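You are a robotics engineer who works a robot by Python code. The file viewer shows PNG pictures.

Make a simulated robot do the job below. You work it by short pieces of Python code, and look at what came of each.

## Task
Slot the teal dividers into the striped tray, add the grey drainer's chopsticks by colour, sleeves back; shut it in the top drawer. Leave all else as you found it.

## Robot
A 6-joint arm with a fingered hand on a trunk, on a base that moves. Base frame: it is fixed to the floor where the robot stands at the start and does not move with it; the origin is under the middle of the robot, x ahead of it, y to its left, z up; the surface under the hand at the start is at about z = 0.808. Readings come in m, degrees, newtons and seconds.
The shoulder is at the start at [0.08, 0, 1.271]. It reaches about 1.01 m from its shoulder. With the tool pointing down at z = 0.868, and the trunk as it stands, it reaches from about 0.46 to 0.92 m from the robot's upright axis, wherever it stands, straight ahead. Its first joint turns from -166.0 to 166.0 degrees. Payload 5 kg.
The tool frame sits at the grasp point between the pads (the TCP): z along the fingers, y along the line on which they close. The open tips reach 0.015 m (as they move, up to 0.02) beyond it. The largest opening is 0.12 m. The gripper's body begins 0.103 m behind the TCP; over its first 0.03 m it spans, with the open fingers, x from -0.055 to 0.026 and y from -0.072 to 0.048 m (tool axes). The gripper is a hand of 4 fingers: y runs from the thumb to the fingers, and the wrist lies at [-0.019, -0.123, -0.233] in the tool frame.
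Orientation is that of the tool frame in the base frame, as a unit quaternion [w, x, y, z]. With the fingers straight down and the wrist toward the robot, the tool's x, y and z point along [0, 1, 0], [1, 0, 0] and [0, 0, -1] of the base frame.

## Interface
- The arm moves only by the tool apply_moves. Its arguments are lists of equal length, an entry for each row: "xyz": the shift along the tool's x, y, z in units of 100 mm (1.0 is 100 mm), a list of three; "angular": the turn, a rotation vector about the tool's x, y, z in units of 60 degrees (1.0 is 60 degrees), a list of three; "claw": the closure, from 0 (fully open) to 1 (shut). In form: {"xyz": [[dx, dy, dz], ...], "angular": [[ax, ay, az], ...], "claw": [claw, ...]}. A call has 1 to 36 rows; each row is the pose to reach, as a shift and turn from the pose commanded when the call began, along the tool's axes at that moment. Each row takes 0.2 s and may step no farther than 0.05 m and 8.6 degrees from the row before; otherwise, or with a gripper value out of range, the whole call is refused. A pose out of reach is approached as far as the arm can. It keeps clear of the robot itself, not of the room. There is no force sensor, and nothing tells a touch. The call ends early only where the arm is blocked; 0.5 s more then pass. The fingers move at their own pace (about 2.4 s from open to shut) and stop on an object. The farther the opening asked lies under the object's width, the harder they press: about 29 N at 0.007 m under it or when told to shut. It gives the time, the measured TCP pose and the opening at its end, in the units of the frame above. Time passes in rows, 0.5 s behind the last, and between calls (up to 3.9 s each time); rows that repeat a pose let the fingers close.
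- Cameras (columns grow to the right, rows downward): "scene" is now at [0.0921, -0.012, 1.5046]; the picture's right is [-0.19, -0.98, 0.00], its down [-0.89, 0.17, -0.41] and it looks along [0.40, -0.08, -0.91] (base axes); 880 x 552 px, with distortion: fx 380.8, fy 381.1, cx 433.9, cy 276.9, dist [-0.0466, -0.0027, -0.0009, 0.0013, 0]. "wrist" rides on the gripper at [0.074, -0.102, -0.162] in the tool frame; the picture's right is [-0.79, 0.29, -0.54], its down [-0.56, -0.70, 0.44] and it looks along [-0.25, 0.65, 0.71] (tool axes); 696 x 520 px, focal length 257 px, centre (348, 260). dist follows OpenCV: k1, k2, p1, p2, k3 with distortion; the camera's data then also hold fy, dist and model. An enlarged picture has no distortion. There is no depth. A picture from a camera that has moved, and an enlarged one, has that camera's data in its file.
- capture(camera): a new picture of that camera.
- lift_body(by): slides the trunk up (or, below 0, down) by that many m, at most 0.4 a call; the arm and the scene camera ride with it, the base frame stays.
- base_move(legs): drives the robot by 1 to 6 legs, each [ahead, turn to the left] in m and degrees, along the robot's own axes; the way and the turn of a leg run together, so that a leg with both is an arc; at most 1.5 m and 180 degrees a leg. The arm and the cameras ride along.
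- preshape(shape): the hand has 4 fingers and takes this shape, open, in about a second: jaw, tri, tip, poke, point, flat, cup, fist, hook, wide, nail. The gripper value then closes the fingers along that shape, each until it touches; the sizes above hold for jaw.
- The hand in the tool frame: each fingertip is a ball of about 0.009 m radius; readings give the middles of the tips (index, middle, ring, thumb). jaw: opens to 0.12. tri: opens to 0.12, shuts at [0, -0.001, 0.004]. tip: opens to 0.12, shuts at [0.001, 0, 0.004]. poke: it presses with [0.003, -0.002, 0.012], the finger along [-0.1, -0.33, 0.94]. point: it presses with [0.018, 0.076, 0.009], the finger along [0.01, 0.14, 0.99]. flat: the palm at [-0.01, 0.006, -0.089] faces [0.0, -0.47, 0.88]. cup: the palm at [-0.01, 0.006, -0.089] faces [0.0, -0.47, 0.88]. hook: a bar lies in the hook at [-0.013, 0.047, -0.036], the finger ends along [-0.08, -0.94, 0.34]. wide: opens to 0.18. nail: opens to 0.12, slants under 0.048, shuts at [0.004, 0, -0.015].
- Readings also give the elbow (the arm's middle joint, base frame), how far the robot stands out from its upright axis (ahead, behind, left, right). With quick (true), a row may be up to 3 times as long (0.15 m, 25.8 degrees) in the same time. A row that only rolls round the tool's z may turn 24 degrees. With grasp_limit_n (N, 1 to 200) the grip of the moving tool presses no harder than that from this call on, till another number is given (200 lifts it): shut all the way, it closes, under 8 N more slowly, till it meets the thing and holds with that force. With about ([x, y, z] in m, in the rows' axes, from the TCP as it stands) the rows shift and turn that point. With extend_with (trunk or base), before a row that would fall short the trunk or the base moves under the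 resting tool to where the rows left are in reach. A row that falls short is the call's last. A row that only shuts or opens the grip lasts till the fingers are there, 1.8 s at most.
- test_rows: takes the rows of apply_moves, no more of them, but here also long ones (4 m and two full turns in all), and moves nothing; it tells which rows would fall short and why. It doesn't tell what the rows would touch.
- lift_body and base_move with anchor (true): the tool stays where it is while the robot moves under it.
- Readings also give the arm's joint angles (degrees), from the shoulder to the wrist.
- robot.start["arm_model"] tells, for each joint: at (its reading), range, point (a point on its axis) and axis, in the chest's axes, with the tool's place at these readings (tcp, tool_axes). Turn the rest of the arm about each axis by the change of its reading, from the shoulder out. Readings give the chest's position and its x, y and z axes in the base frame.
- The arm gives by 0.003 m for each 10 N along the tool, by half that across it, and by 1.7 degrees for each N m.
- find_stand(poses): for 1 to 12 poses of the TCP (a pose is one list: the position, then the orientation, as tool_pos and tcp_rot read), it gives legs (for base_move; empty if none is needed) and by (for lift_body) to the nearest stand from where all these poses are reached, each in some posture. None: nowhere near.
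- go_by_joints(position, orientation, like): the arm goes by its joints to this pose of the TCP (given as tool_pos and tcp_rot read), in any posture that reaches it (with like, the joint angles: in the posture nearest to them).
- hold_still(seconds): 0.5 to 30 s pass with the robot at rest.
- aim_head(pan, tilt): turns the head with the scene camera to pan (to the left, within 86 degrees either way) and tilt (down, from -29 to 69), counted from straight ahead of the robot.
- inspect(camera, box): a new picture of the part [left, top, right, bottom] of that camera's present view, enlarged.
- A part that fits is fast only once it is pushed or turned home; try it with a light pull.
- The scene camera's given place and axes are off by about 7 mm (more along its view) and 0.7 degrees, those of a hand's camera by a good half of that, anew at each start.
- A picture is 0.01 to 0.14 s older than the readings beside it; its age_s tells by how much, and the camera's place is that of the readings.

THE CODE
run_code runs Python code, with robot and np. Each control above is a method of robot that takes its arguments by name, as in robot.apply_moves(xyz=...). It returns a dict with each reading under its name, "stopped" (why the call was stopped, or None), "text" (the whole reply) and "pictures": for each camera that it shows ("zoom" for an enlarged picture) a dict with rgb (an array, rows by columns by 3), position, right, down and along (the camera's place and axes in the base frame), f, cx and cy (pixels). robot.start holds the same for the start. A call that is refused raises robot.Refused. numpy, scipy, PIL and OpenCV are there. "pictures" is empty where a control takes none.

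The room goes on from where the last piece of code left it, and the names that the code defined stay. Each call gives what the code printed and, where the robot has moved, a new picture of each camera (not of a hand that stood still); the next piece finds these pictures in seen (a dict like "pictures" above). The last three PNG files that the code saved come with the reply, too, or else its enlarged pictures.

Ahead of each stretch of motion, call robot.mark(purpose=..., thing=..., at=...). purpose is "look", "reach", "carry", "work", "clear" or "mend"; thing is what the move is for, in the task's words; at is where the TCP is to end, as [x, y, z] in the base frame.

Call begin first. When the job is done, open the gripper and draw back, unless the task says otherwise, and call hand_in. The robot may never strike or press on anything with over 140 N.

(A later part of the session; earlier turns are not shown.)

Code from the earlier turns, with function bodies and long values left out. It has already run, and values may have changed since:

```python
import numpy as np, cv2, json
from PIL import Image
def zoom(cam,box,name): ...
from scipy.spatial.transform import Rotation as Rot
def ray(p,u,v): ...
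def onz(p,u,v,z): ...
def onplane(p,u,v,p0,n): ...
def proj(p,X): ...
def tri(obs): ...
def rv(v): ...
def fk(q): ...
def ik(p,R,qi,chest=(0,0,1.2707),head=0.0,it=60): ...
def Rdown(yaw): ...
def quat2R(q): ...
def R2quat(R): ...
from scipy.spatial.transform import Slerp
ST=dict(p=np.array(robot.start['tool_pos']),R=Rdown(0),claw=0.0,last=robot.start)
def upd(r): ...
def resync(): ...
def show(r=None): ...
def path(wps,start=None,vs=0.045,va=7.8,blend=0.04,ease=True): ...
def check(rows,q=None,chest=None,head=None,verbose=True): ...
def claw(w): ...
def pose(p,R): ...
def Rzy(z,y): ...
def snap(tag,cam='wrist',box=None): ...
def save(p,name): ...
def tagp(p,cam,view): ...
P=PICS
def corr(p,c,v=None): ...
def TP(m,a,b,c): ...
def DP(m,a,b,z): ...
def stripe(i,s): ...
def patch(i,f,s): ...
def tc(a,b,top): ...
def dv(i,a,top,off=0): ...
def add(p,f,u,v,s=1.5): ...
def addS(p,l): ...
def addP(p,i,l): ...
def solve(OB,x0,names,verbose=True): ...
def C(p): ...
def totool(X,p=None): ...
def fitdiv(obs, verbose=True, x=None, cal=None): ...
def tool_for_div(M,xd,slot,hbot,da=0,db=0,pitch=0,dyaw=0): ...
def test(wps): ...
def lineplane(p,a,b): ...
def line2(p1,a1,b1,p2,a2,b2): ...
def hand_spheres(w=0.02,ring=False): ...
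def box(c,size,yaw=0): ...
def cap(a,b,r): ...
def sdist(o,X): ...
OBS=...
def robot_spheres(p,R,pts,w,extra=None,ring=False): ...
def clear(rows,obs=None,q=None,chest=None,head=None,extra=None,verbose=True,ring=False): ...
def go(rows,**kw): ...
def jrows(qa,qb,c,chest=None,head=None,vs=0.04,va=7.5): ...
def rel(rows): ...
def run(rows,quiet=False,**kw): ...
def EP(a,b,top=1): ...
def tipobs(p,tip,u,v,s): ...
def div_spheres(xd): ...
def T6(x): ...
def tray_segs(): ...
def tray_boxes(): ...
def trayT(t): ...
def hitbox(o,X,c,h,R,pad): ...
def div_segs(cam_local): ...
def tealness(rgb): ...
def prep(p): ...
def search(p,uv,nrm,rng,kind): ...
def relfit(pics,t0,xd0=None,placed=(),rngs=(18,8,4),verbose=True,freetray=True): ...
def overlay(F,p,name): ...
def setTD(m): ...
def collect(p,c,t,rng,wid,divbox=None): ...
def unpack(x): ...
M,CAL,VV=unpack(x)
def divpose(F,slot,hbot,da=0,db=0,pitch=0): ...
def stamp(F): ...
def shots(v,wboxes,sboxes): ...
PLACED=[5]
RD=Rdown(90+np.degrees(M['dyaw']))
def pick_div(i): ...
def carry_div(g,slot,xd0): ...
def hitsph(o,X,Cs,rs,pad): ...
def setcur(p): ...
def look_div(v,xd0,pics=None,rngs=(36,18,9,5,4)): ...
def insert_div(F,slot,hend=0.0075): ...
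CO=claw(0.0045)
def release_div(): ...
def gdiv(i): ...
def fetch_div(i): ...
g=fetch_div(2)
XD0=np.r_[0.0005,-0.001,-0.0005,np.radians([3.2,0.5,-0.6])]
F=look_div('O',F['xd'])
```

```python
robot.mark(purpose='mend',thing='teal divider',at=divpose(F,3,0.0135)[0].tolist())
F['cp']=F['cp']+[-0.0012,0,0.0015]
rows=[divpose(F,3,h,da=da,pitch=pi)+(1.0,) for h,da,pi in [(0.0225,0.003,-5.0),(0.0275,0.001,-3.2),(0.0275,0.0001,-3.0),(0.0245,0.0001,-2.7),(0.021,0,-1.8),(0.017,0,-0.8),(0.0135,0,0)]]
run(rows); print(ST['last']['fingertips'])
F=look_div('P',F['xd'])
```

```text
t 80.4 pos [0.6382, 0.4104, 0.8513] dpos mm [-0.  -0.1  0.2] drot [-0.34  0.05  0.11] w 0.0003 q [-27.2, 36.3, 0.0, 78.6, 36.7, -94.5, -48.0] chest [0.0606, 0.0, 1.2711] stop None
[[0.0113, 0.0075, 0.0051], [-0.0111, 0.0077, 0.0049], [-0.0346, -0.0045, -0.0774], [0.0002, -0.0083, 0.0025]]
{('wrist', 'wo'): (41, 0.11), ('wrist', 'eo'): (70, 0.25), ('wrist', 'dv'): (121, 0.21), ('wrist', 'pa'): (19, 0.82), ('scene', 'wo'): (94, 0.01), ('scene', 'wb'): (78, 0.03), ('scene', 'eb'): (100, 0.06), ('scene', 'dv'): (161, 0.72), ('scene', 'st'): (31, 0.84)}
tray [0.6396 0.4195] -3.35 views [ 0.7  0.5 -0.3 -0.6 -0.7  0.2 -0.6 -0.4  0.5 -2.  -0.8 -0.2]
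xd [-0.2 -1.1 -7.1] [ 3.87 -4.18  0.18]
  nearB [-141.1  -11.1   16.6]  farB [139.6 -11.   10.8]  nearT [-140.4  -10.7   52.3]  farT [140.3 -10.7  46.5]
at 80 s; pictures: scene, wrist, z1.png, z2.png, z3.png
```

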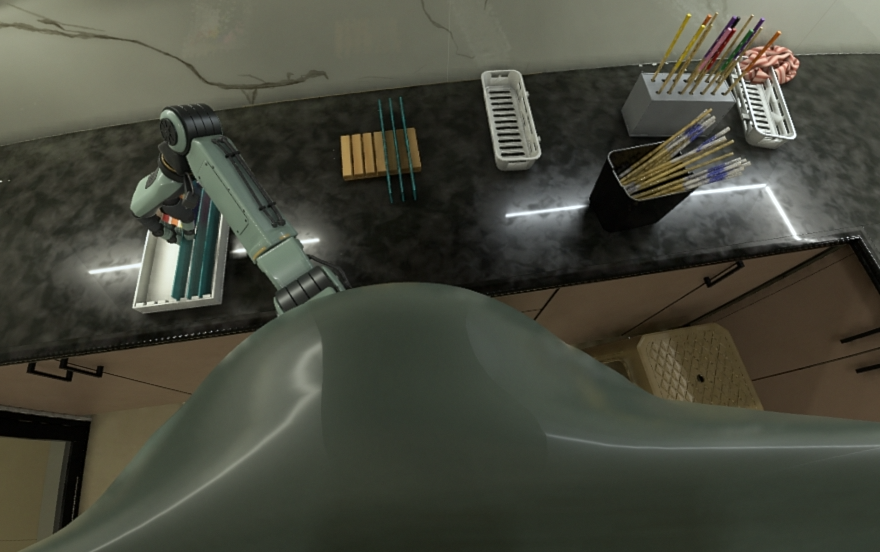

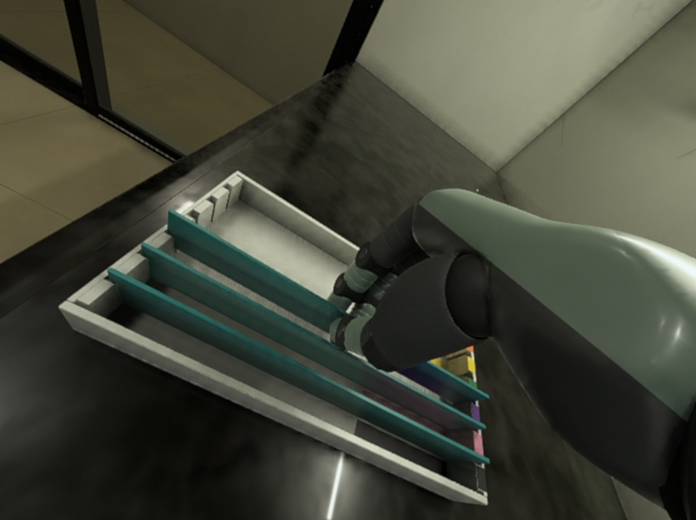

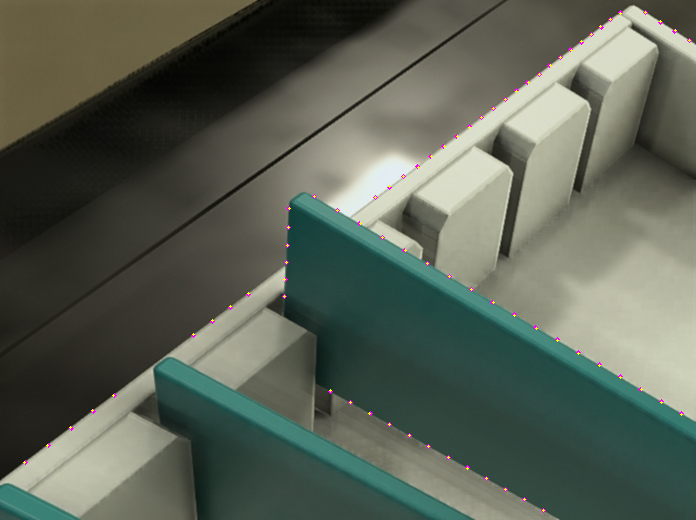

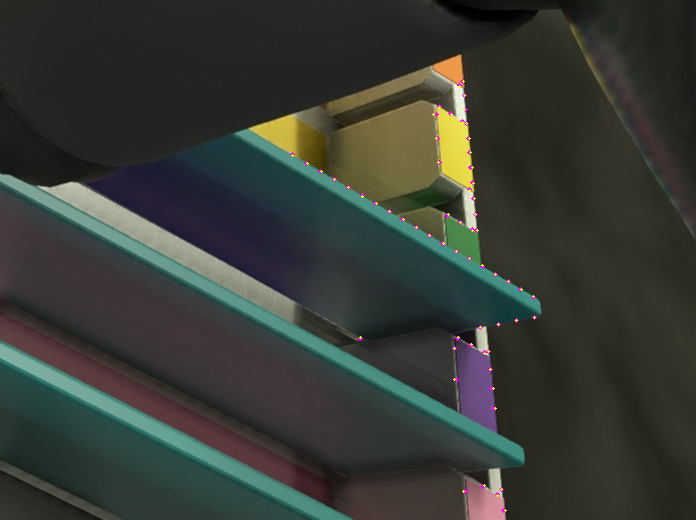

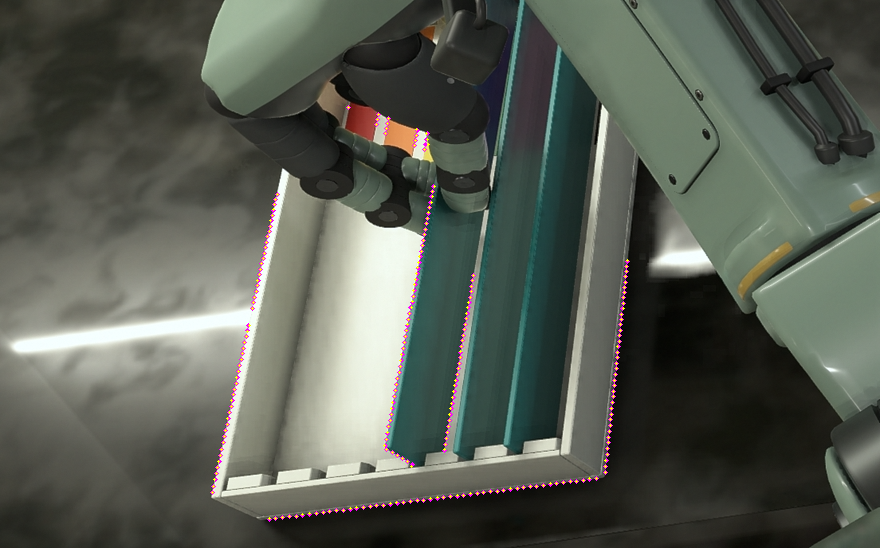

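```python
def insert_div(F,slot,hend=0.008):
    robot.mark(purpose='work',thing='teal divider',at=divpose(F,slot,hend)[0].tolist())
    a=divpose(F,slot,0.041,da=-0.0011,pitch=1.8)
    rows=[((ST['p']+a[0])/2,Slerp([0,1],Rot.from_matrix([ST['R'],a[1]]))(0.5).as_matrix(),1.0),a+(1.0,)]
    for h,da,pi in [(0.037,-0.0011,1.9),(0.033,-0.0011,2.0),(0.031,-0.0005,2.0),(0.030,0.0002,1.9),(0.0265,0.0002,1.4),(0.022,0,0.8),(0.016,-0.0002,0.3),(0.011,-0.0003,0),(hend,-0.0003,0)]: rows.append(divpose(F,slot,h,da=da,pitch=pi)+(1.0,))
    run(rows); print(ST['last']['fingertips'])
def gdiv(i): return DP(M,0,(2.5-i)*M['dp']+0.0007,0.8468)
T=F['t'].copy(); release_div(); PLACED.append(3)
g=fetch_div(3); snap('sQ9','scene',[325,125,405,175]); snap('sQ8','scene',[125,170,245,320])
XD0=np.r_[0.001,-0.0015,0.0,np.radians([3.0,0.5,-0.3])]
carry_div(g,2,XD0)
F=look_div('R',XD0); save(P['sQ8'],'z3')
```

```text
t 82.3 pos [0.636, 0.41, 0.8709] dpos mm [-2.2 -0.5 -0.2] drot [-0.34 -0.06  0.1 ] w 0.0052 q [-27.3, 37.1, 0.0, 80.7, 36.8, -96.7, -46.3] chest [0.0605, 0.0, 1.2711] stop None
n 20 ikerr 0.0 limit margin 4.7 qend [  12.   52.    0.   50.   38. -105.  -91.] maxstep 5.5 {'counter': (0.0223, 19, 0), 'tray': (0.0125, 0, 7)}
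t 87.6 pos [0.7949, -0.0232, 0.8486] dpos mm [-0.8  0.7  1.8] drot [ 0.    0.11 -0.21] w 0.0 q [12.3, 52.0, 0.0, 49.6, 37.9, -105.0, -90.5] chest [0.0604, -0.0001, 1.2711] stop None
[[0.0118, 0.0073, 0.0045], [-0.0117, 0.0079, 0.0042], [-0.0329, -0.0078, -0.071], [-0.0011, -0.0111, 0.0033]]
n 18 ikerr 0.0 limit margin 3.2 qend [-30.  38.   0.  84.  32. -95. -46.] maxstep 5.8 {'counter': (0.0029, 0, 37), 'tray': (0.0079, 17, 37)}
t 91.7 pos [0.6397, 0.4326, 0.8928] dpos mm [-1.7  0.7  0.6] drot [-0.35 -0.09  0.21] w 0.0 q [-30.4, 37.9, 0.0, 83.9, 31.9, -95.6, -45.6] chest [0.0604, 0.0001, 1.2711] stop None
[[0.0118, 0.0073, 0.0045], [-0.0111, 0.0081, 0.004], [-0.0328, -0.0063, -0.0777], [-0.0009, -0.0114, 0.0032]]
{('wrist', 'wo'): (58, 0.01), ('wrist', 'eo'): (36, 0.42), ('wrist', 'dv'): (146, 0.36), ('wrist', 'pa'): (12, 1.5), ('wrist', 'st'): (12, 0.6), ('scene', 'wo'): (96, 0.01), ('scene', 'wb'): (40, 0.01), ('scene', 'eb'): (100, 0.77), ('scene', 'dv'): (186, 0.06), ('scene', 'st'): (34, 0.02)}
tray [0.6387 0.4194] -3.38 views [ 0.1  0.2 -0.2 -0.4 -0.3  0.2 -0.1  0.2 -0.1 -1.1  1.5  0. ]
xd [ 0.1 -3.4 -2.3] [ 1.33  0.14 -2.  ]
  nearB [-140.     5.8   49. ]  farB [140.7  15.3  51.6]  nearT [-140.3    5.    84.7]  farT [140.4  14.5  87.3]
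at 92 s; pictures: scene, wrist, z1.png, z2.png, z3.png
```

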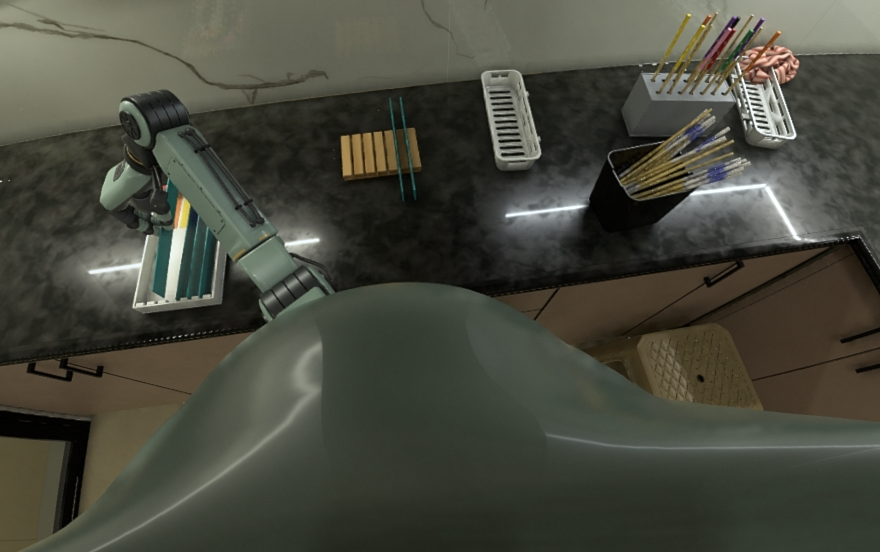

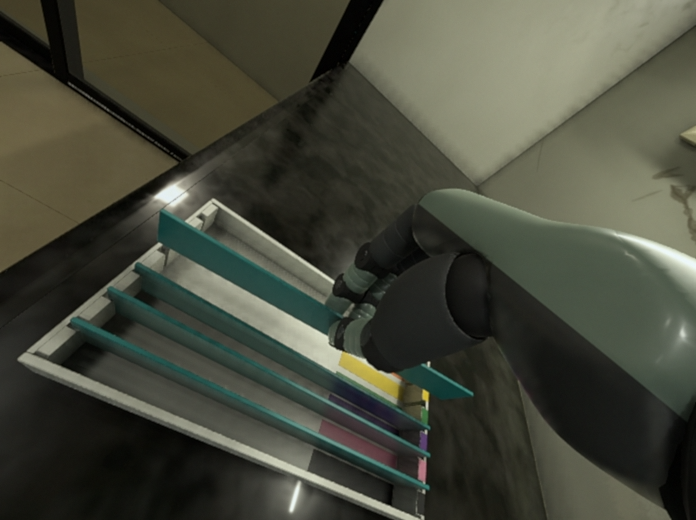

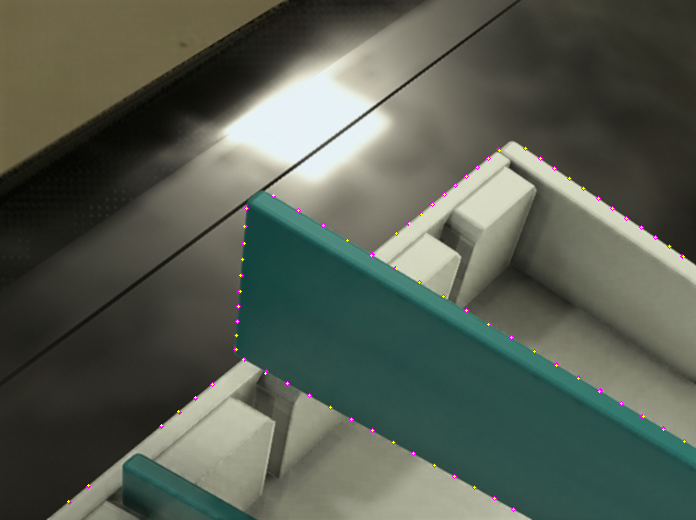

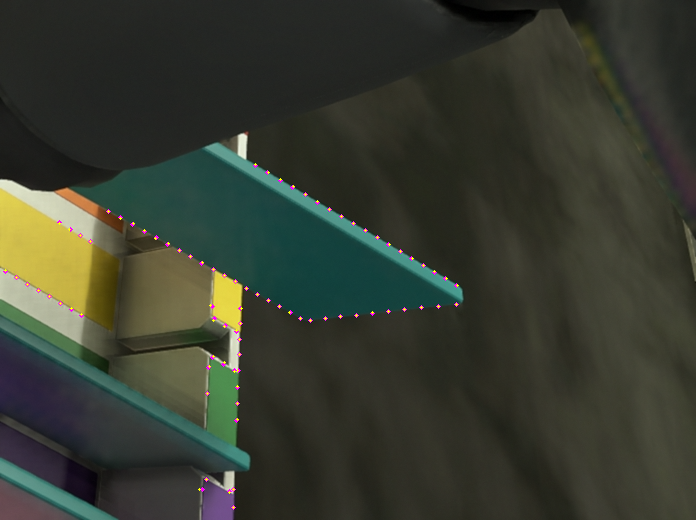

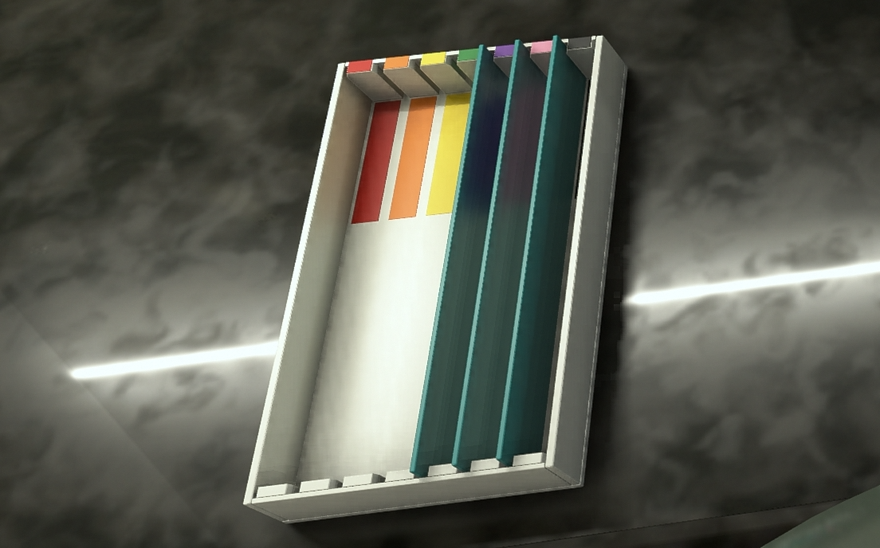

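```python
T=F['t'].copy(); insert_div(F,2,hend=0.0105)
F=look_div('S',F['xd'])
```

```text
t 94.1 pos [0.6417, 0.4329, 0.8563] dpos mm [ 0.5 -0.2  4. ] drot [ 0.27 -0.16  0.09] w 0.0 q [-30.9, 36.0, 0.0, 81.1, 30.3, -91.3, -46.0] chest [0.0583, -0.0011, 1.2706] stop None
[[0.0118, 0.0073, 0.0045], [-0.0111, 0.0081, 0.004], [-0.0329, -0.0057, -0.0774], [-0.0012, -0.0098, 0.003]]
{('wrist', 'wo'): (55, 0.19), ('wrist', 'eo'): (43, 0.3), ('wrist', 'dv'): (136, 0.14), ('wrist', 'pa'): (16, 1.4), ('scene', 'wo'): (92, 0.03), ('scene', 'wb'): (38, 0.02), ('scene', 'eb'): (100, 0.42), ('scene', 'dv'): (192, 0.04)}
tray [0.6391 0.4194] -3.43 views [ 0.2  0.2 -0.4  0.1 -0.2 -0.5 -0.3 -0.7  0.7 -0.5 -1.2  0.4]
xd [ 0.7 -2.2 -6.2] [ 3.91  5.81 -2.17]
  nearB [-142.3    9.9   31.9]  farB [137.1  10.4   4.1]  nearT [-138.8   11.    67.4]  farT [140.6  11.6  39.7]
at 94 s; pictures: scene, wrist, z1.png, z2.png, z3.png
```

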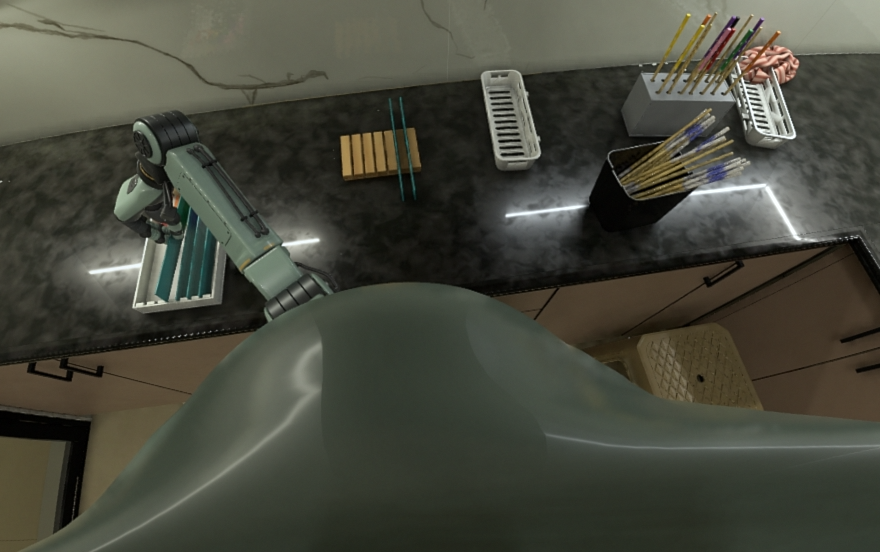

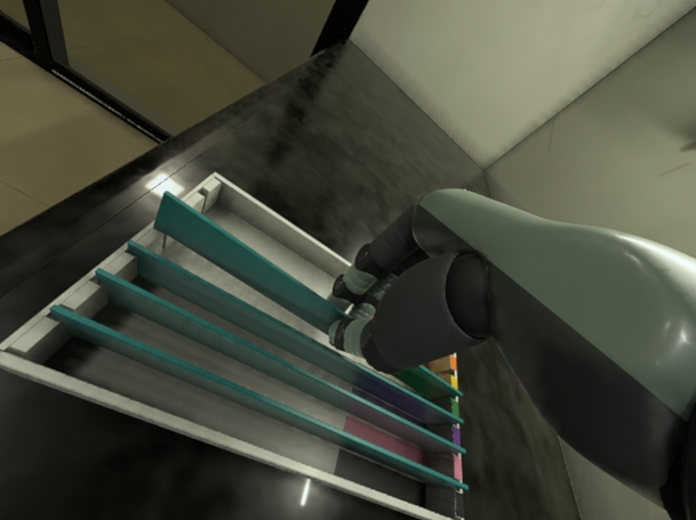

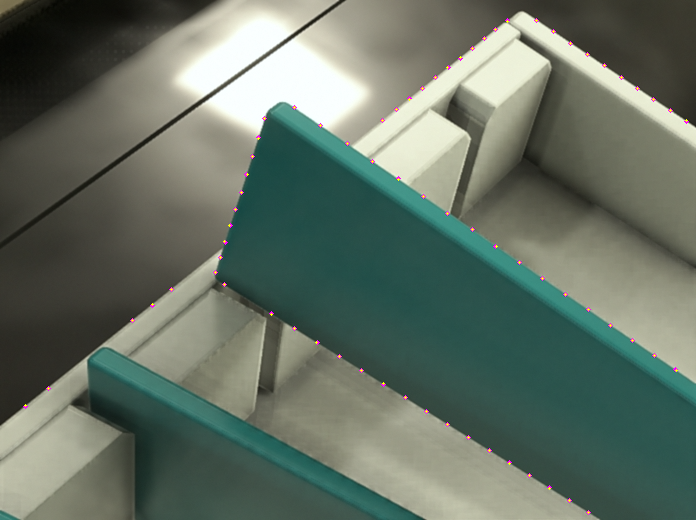

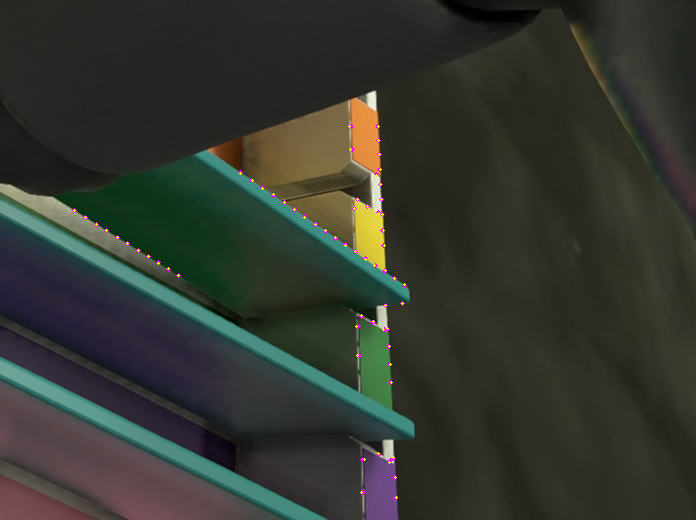

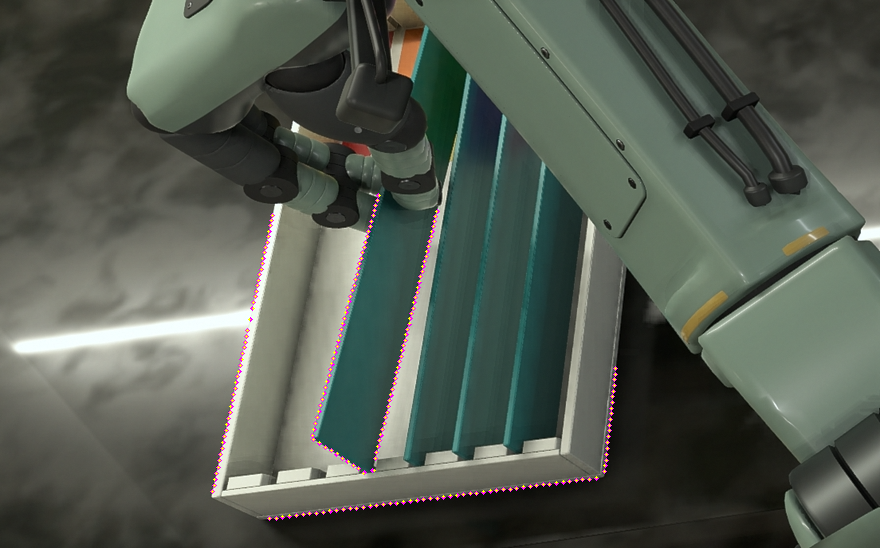

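```python
robot.mark(purpose='mend',thing='teal divider',at=divpose(F,2,0.0135)[0].tolist())
F['cp']=F['cp']+[0.0008,0,0.0028]
rows=[divpose(F,2,h,da=da,pitch=pi)+(1.0,) for h,da,pi in [(0.0225,-0.002,5.0),(0.0275,-0.0003,3.2),(0.0275,0.0005,3.0),(0.0245,0.0005,2.7),(0.021,0.0004,1.8),(0.017,0.0002,0.8),(0.0135,0,0)]]
run(rows); print(ST['last']['fingertips'])
F=look_div('T',F['xd'])
```

```text
t 95.8 pos [0.6411, 0.4328, 0.8518] dpos mm [-0.6 -0.2  0.8] drot [-0.13 -0.06 -0.15] w 0.0 q [-31.6, 32.6, 0.0, 86.0, 28.2, -87.9, -47.8] chest [0.0598, 0.0011, 1.2705] stop None
[[0.0118, 0.0073, 0.0045], [-0.0111, 0.0081, 0.004], [-0.0329, -0.0057, -0.0774], [-0.0012, -0.0098, 0.003]]
{('wrist', 'wo'): (49, 0.25), ('wrist', 'eo'): (43, 0.34), ('wrist', 'dv'): (133, 0.18), ('wrist', 'pa'): (13, 1.12), ('scene', 'wo'): (88, 0.01), ('scene', 'wb'): (28, 0.01), ('scene', 'eb'): (100, 0.02), ('scene', 'dv'): (82, 0.05)}
tray [0.6398 0.4196] -3.39 views [ 0.3  0.2 -0.5  0.  -0.5  0.2 -0.4 -0.5 -0.3 -1.5  1.5 -0.4]
xd [-0.4 -1.4 -4.8] [ 4.64  6.39 -2.52]
  nearB [-140.4   10.9   13.6]  farB [140.4  10.9  10.3]  nearT [-140.    11.6   49.2]  farT [140.8  11.6  46. ]
at 96 s; pictures: scene, wrist, z1.png, z2.png, z3.png
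```

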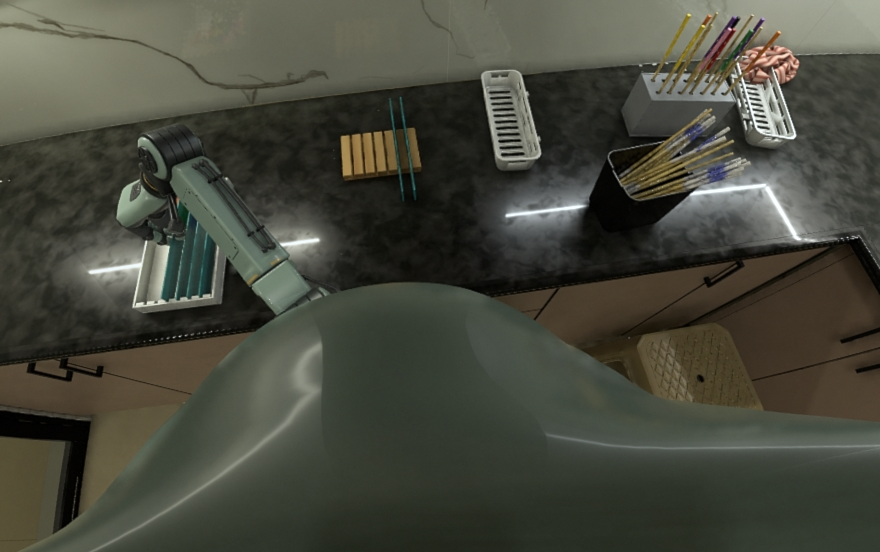

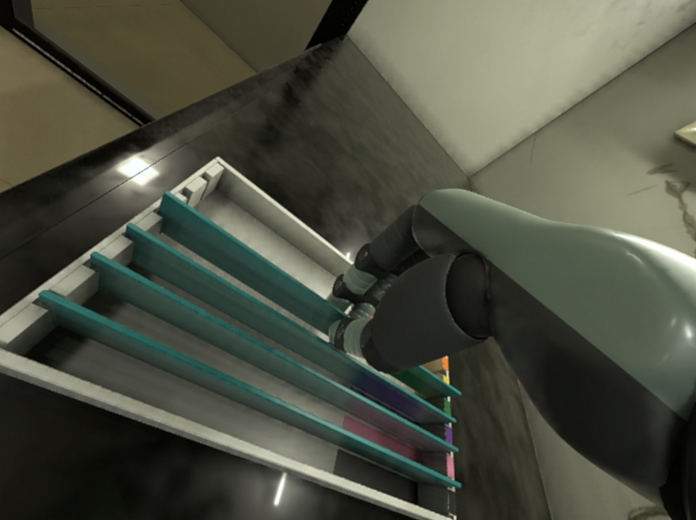

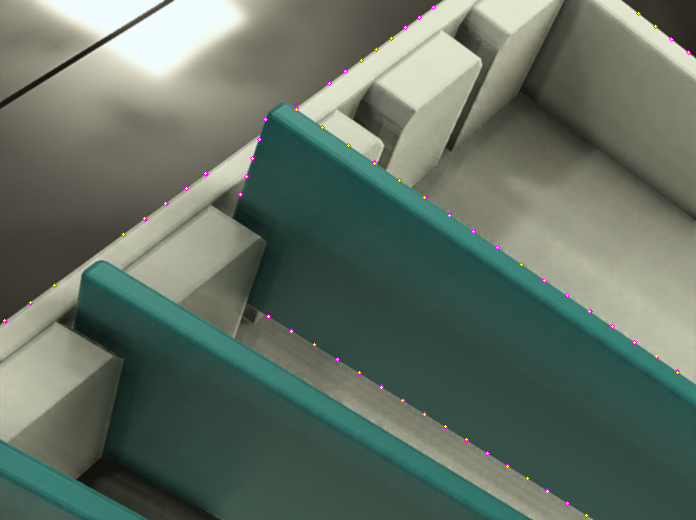

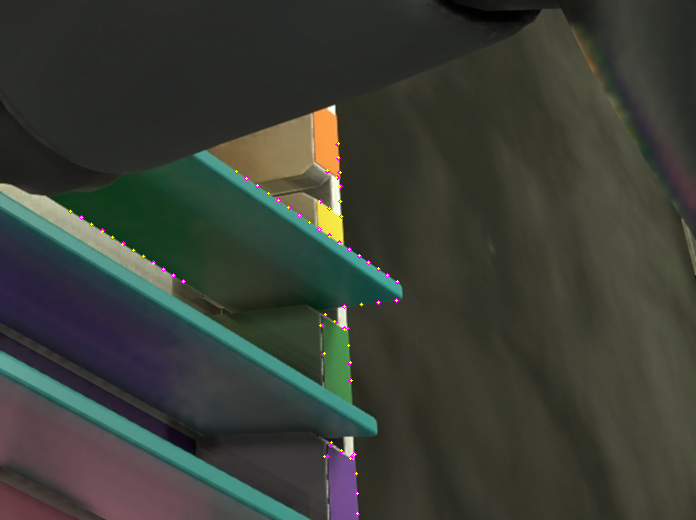

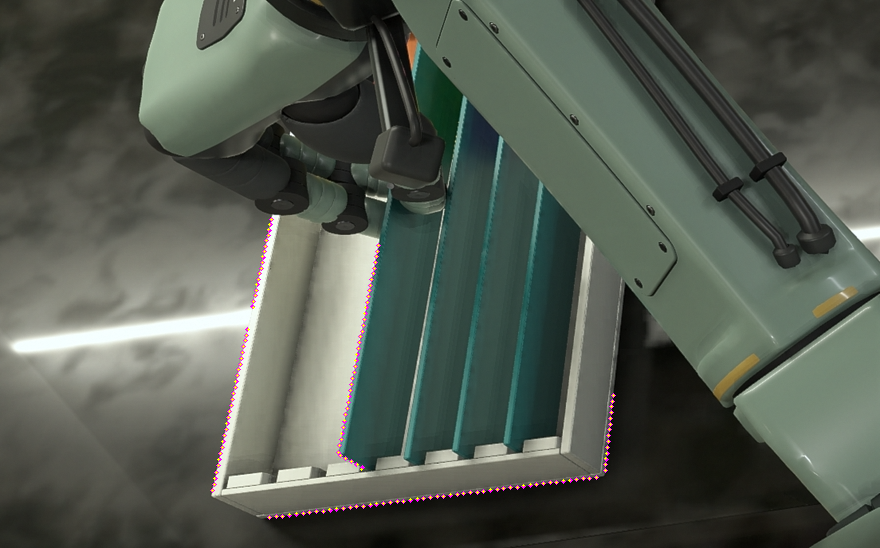

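```python
T=F['t'].copy(); release_div(); PLACED.append(2)
p=snap('sU0','scene',[330,85,440,210]); im=p['rgb'].copy()
for i in (4,5):
    for a in (1,-1):
        u,v=proj(C(p),dv(i,a,1)(M))[0]; cv2.circle(im,(int(round(u)),int(round(v))),2,(255,0,255),-1); print(i,a,u,v)
Image.fromarray(im).save('z1.png')
```

```text
t 97.7 pos [0.6407, 0.4347, 0.8712] dpos mm [-1.   1.7  0.2] drot [-0.13 -0.06 -0.15] w 0.0039 q [-31.7, 33.6, 0.0, 87.7, 28.0, -90.2, -46.5] chest [0.0598, 0.0011, 1.2705] stop None
4 1 462.0524201290412 61.3034648530828
4 -1 517.8918970443035 467.1958152760531
5 1 508.2013184454416 56.443510446883806
5 -1 570.5613827139784 460.8634954555102
at 98 s; pictures: scene, wrist, z1.png
```

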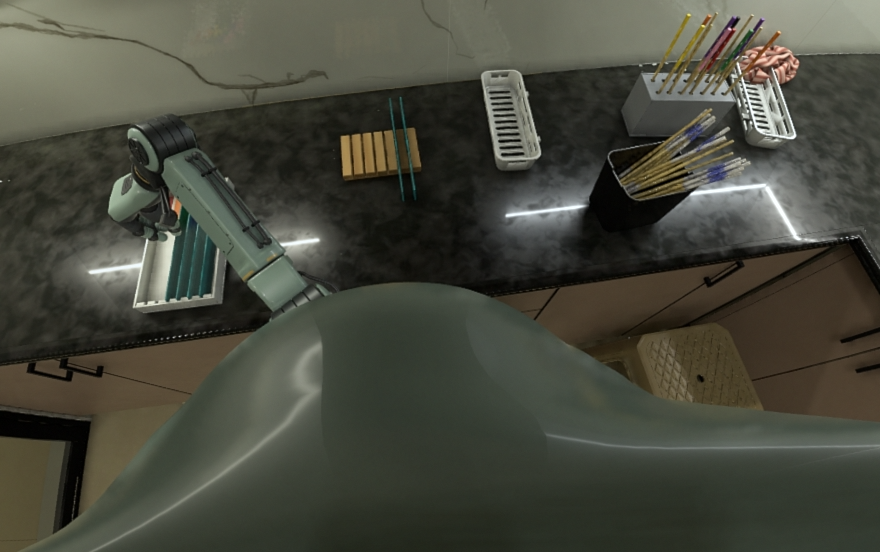

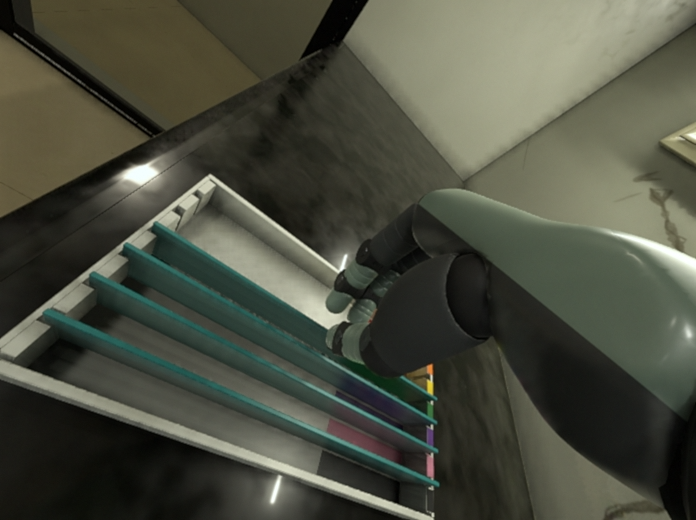

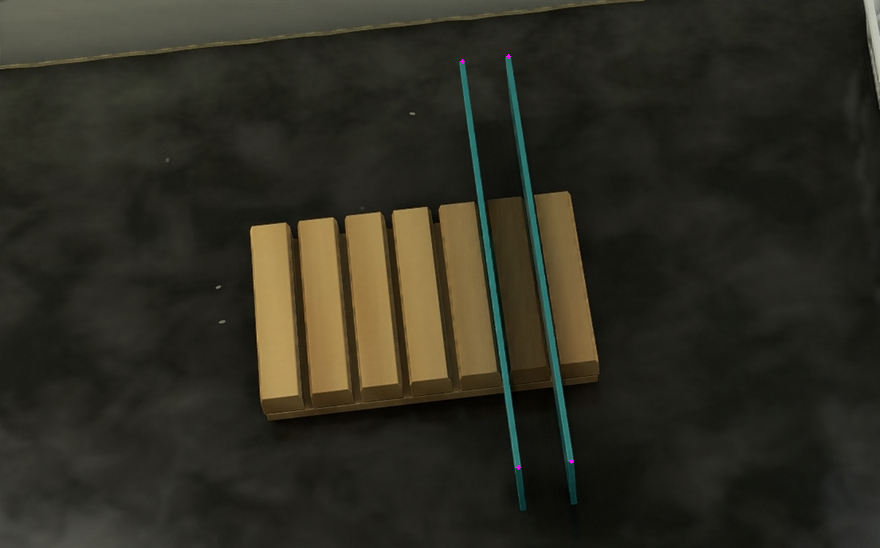

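```python
def gdiv(i): return DP(M,0,(2.5-i)*M['dp']+0.0005,0.8470)
g=fetch_div(4); pt=snap('sV8','scene',[125,170,245,320])
XD0=np.r_[0.0005,-0.002,-0.001,np.radians([2.5,0.3,-0.8])]
carry_div(g,1,XD0)
F=look_div('W',XD0,rngs=(45,24,12,6,4)); save(pt,'z3')
```

```text
n 21 ikerr 0.0 limit margin 4.6 qend [  15.   53.    0.   47.   38. -105.  -93.] maxstep 6.9 {'counter': (0.0225, 20, 0), 'tray': (0.0123, 0, 0)}
t 103.1 pos [0.7951, -0.0497, 0.8478] dpos mm [0.7 0.3 0.8] drot [-0.12 -0.11 -0.09] w 0.0002 q [14.5, 53.1, 0.0, 47.5, 37.7, -105.4, -93.0] chest [0.0598, 0.0009, 1.2705] stop None
[[0.011, 0.0091, 0.0057], [-0.0114, 0.0093, 0.0052], [-0.0325, -0.0081, -0.0713], [-0.0002, -0.0086, 0.0023]]
n 19 ikerr 0.0 limit margin 2.3 qend [-32.  40.   0.  80.  31. -93. -45.] maxstep 6.0 {'counter': (0.0046, 0, 37), 'tray': (0.0079, 18, 37)}
t 107.3 pos [0.6414, 0.4558, 0.8917] dpos mm [-1.   1.4  0.5] drot [-0.08  0.15  0.06] w 0.0002 q [-32.3, 39.6, 0.0, 80.5, 30.8, -93.4, -44.4] chest [0.0598, 0.0011, 1.2705] stop None
[[0.0114, 0.0071, 0.0041], [-0.0114, 0.0071, 0.0041], [-0.0322, -0.0051, -0.0781], [-0.0006, -0.0051, 0.0026]]
{('wrist', 'wo'): (60, 0.11), ('wrist', 'eo'): (18, 0.22), ('wrist', 'pa'): (9, 1.3), ('wrist', 'st'): (22, 0.46), ('scene', 'wo'): (16, 0.02), ('scene', 'wb'): (18, 0.12), ('scene', 'eb'): (100, 0.75), ('scene', 'st'): (18, 0.22)}
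tray [0.6403 0.418 ] -3.43 views [ 1.   0.5 -0.4 -0.4 -0.2 -0.4 -1.  -0.4 -0.1 -0.6  1.   0.1]
xd [ 0.5 -2.  -1. ] [ 2.5  0.3 -0.8]
  nearB [-142.1   35.4   48.3]  farB [138.7  35.9  47.7]  nearT [-142.1   35.5   84. ]  farT [138.7  36.   83.4]
at 107 s; pictures: scene, wrist, z1.png, z2.png, z3.png
```

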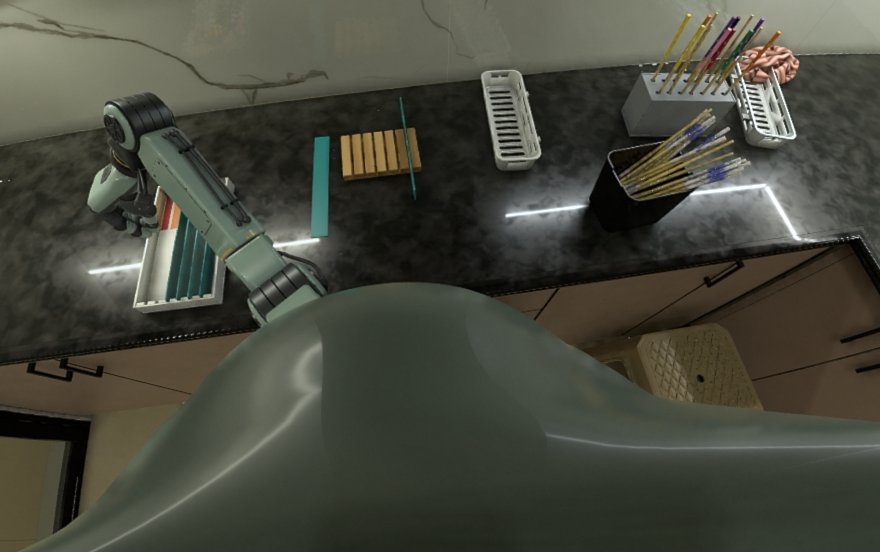

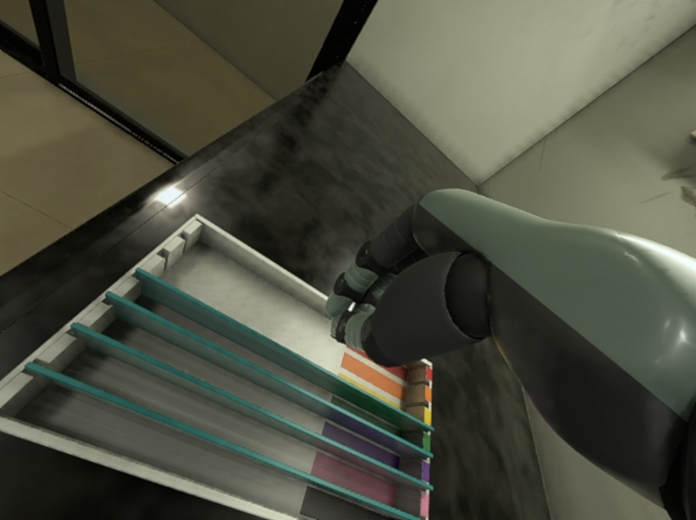

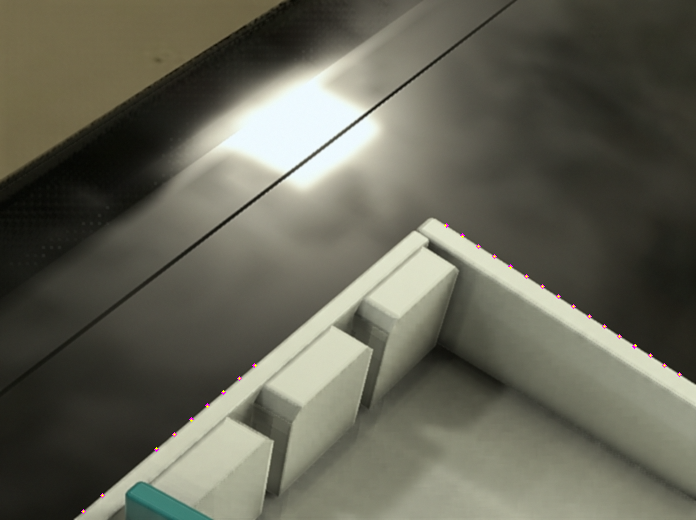

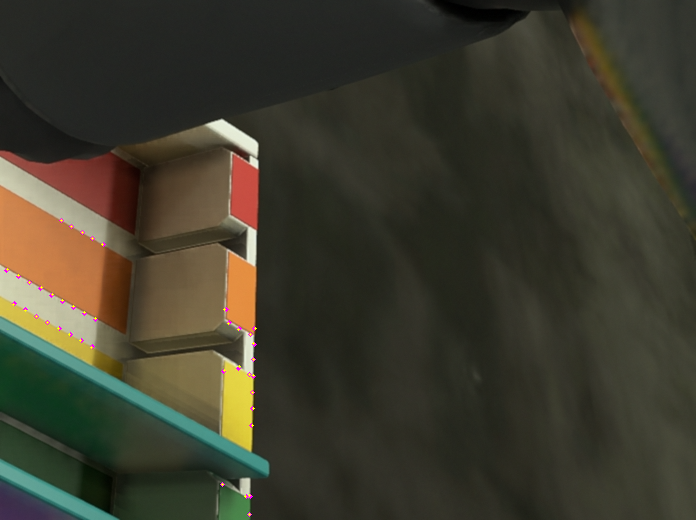

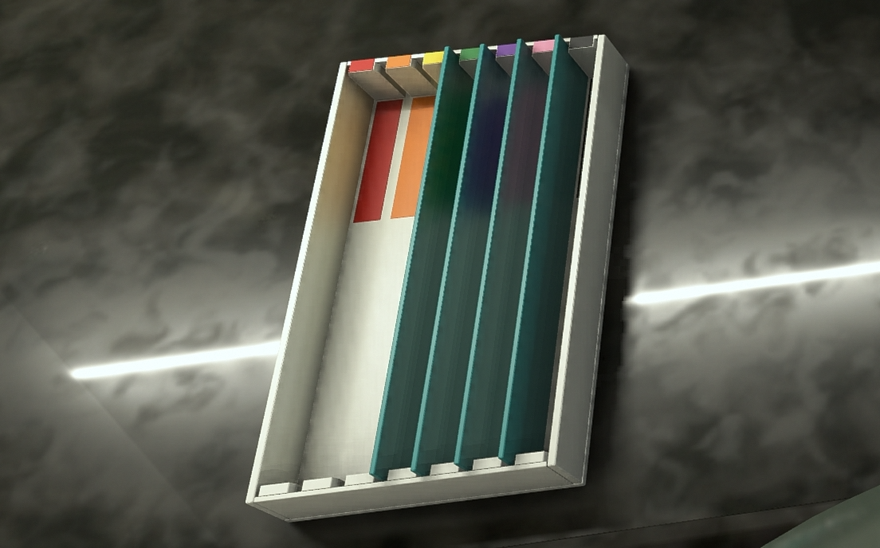

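```python
T=F['t'].copy()
b=onz(C(P['sU0']),268,420,0.8088); print('bottom',b)
for z in (0.828,0.832,0.836): print(z,onz(C(P['sU0']),261,400,z))
print(tri([(C(P['sU0']),261,400),(C(P['w2g']),344,45)]))
p=snap('sW5','scene',[280,115,400,250]); save(p,'z1')
save(P['sQ9'],'z2'); save(P['sM9'],'z3')
```

```text
bottom [0.7421 0.079  0.8088]
0.828 [0.7395 0.0787 0.828 ]
0.832 [0.736  0.0781 0.832 ]
0.836 [0.7326 0.0776 0.836 ]
(array([0.7418, 0.0788, 0.825 ]), [0.00033213285440957663, 0.0003321328544094064])
at 107 s; pictures: z1.png, z2.png, z3.png
```

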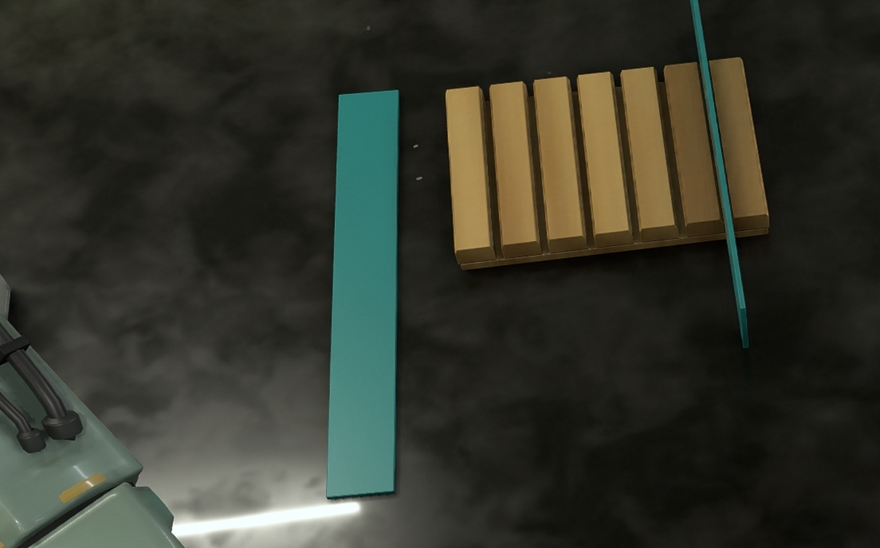

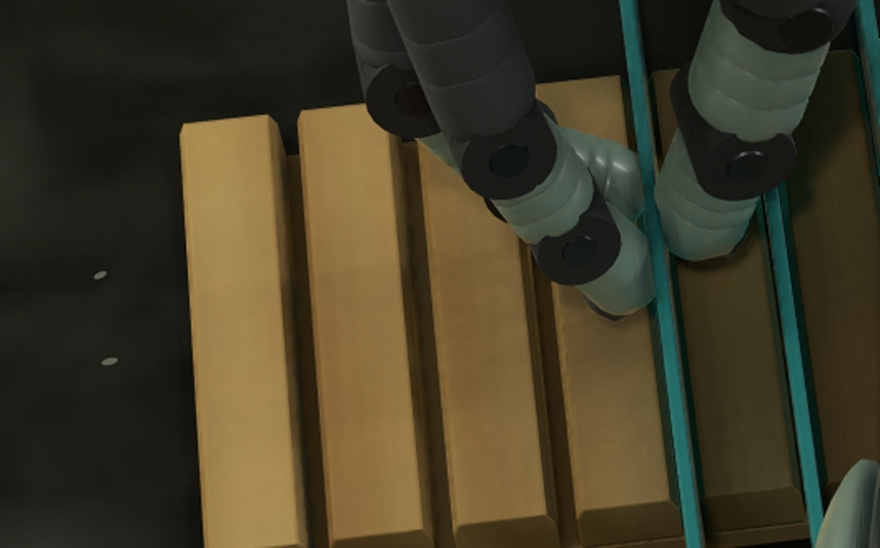

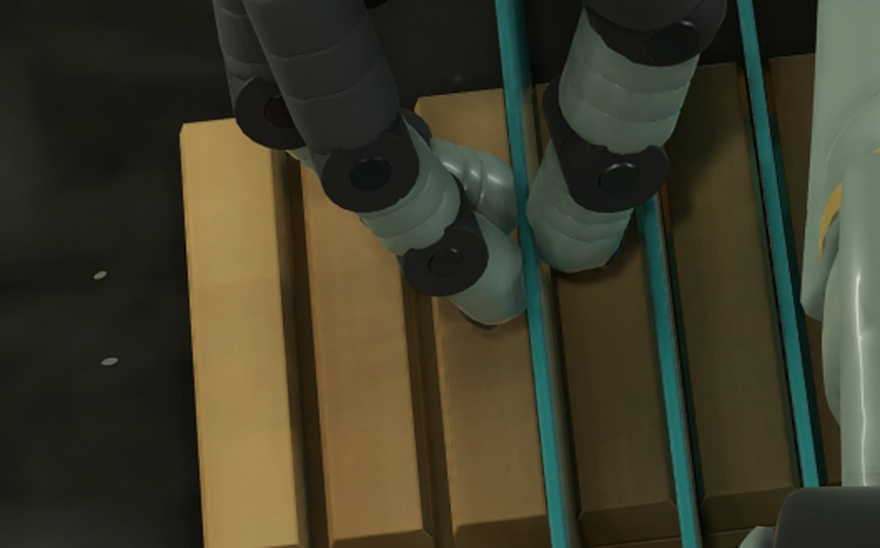

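```python
g=DP(M,0,-2.5*M['dp']+0.0006,0.8428); robot.mark(purpose='reach',thing='teal divider',at=g.tolist())
C1=claw(0.012)
rows=path([(g+[0,0.04,0.05],RD,None),(g+[0,0,0.028],RD,None,0.025),(g,RD,None,0.012)])
rows=[(p,R,C1) for p,R,c in rows]+[(g,RD,1.0)]
go(rows,obs={k:v for k,v in OBS.items() if k!='stand'}); print(ST['last']['fingertips'])
snap('sX9','scene',[345,125,425,175])
XD0=np.r_[0.0005,-0.001,-0.0065,np.radians([2.5,0.3,-0.5])]
carry_div(g,1,XD0)
F=look_div('Y',XD0,rngs=(45,24,12,6,4))
```

```text
n 19 ikerr 0.0 limit margin 3.2 qend [  17.   55.    0.   43.   37. -105.  -96.] maxstep 6.6 {'counter': (0.0183, 18, 0), 'tray': (0.0286, 0, 18)}
t 112.5 pos [0.7915, -0.076, 0.8439] dpos mm [-1.7 -0.2  1.1] drot [-0.01 -0.23  0.25] w 0.0002 q [16.5, 54.5, 0.0, 44.0, 37.2, -105.1, -96.3] chest [0.0598, 0.0009, 1.2705] stop None
[[0.0124, 0.0066, 0.0047], [-0.0111, 0.0078, 0.0043], [-0.0326, -0.0077, -0.0709], [-0.0005, -0.0099, 0.0038]]
n 20 ikerr 0.0 limit margin 1.8 qend [-32.  39.   0.  80.  31. -93. -45.] maxstep 6.4 {'counter': (0.0058, 0, 37), 'tray': (0.0079, 19, 37)}
t 117.0 pos [0.6416, 0.452, 0.886] dpos mm [-1.3 -0.1  0.3] drot [-0.31  0.15  0.15] w 0.0002 q [-32.0, 39.5, 0.0, 80.0, 30.8, -93.3, -45.2] chest [0.0598, 0.0011, 1.2705] stop None
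[[0.0105, 0.0063, 0.0053], [-0.0111, 0.0076, 0.0048], [-0.0337, -0.0051, -0.0779], [-0.0005, -0.0099, 0.0038]]
{('wrist', 'wo'): (62, 0.12), ('wrist', 'eo'): (25, 0.24), ('wrist', 'dv'): (134, 0.16), ('wrist', 'pa'): (13, 2.01), ('wrist', 'st'): (14, 0.47), ('scene', 'wo'): (92, 0.05), ('scene', 'wb'): (20, 0.02), ('scene', 'eb'): (100, 0.11), ('scene', 'dv'): (185, 0.09), ('scene', 'st'): (24, 0.15)}
tray [0.64   0.4182] -3.41 views [ 0.7  0.3 -0.4 -0.3 -0.3 -0.1 -0.7  0.   0.2 -3.3  1.7 -0.1]
xd [-0.4 -2.5 -6.8] [ 3.13  0.96 -4.21]
  nearB [-140.6   21.    50. ]  farB [139.6  39.9  46.2]  nearT [-140.1   21.6   85.6]  farT [140.   40.5  81.9]
at 117 s; pictures: scene, wrist, z1.png, z2.png, z3.png
```

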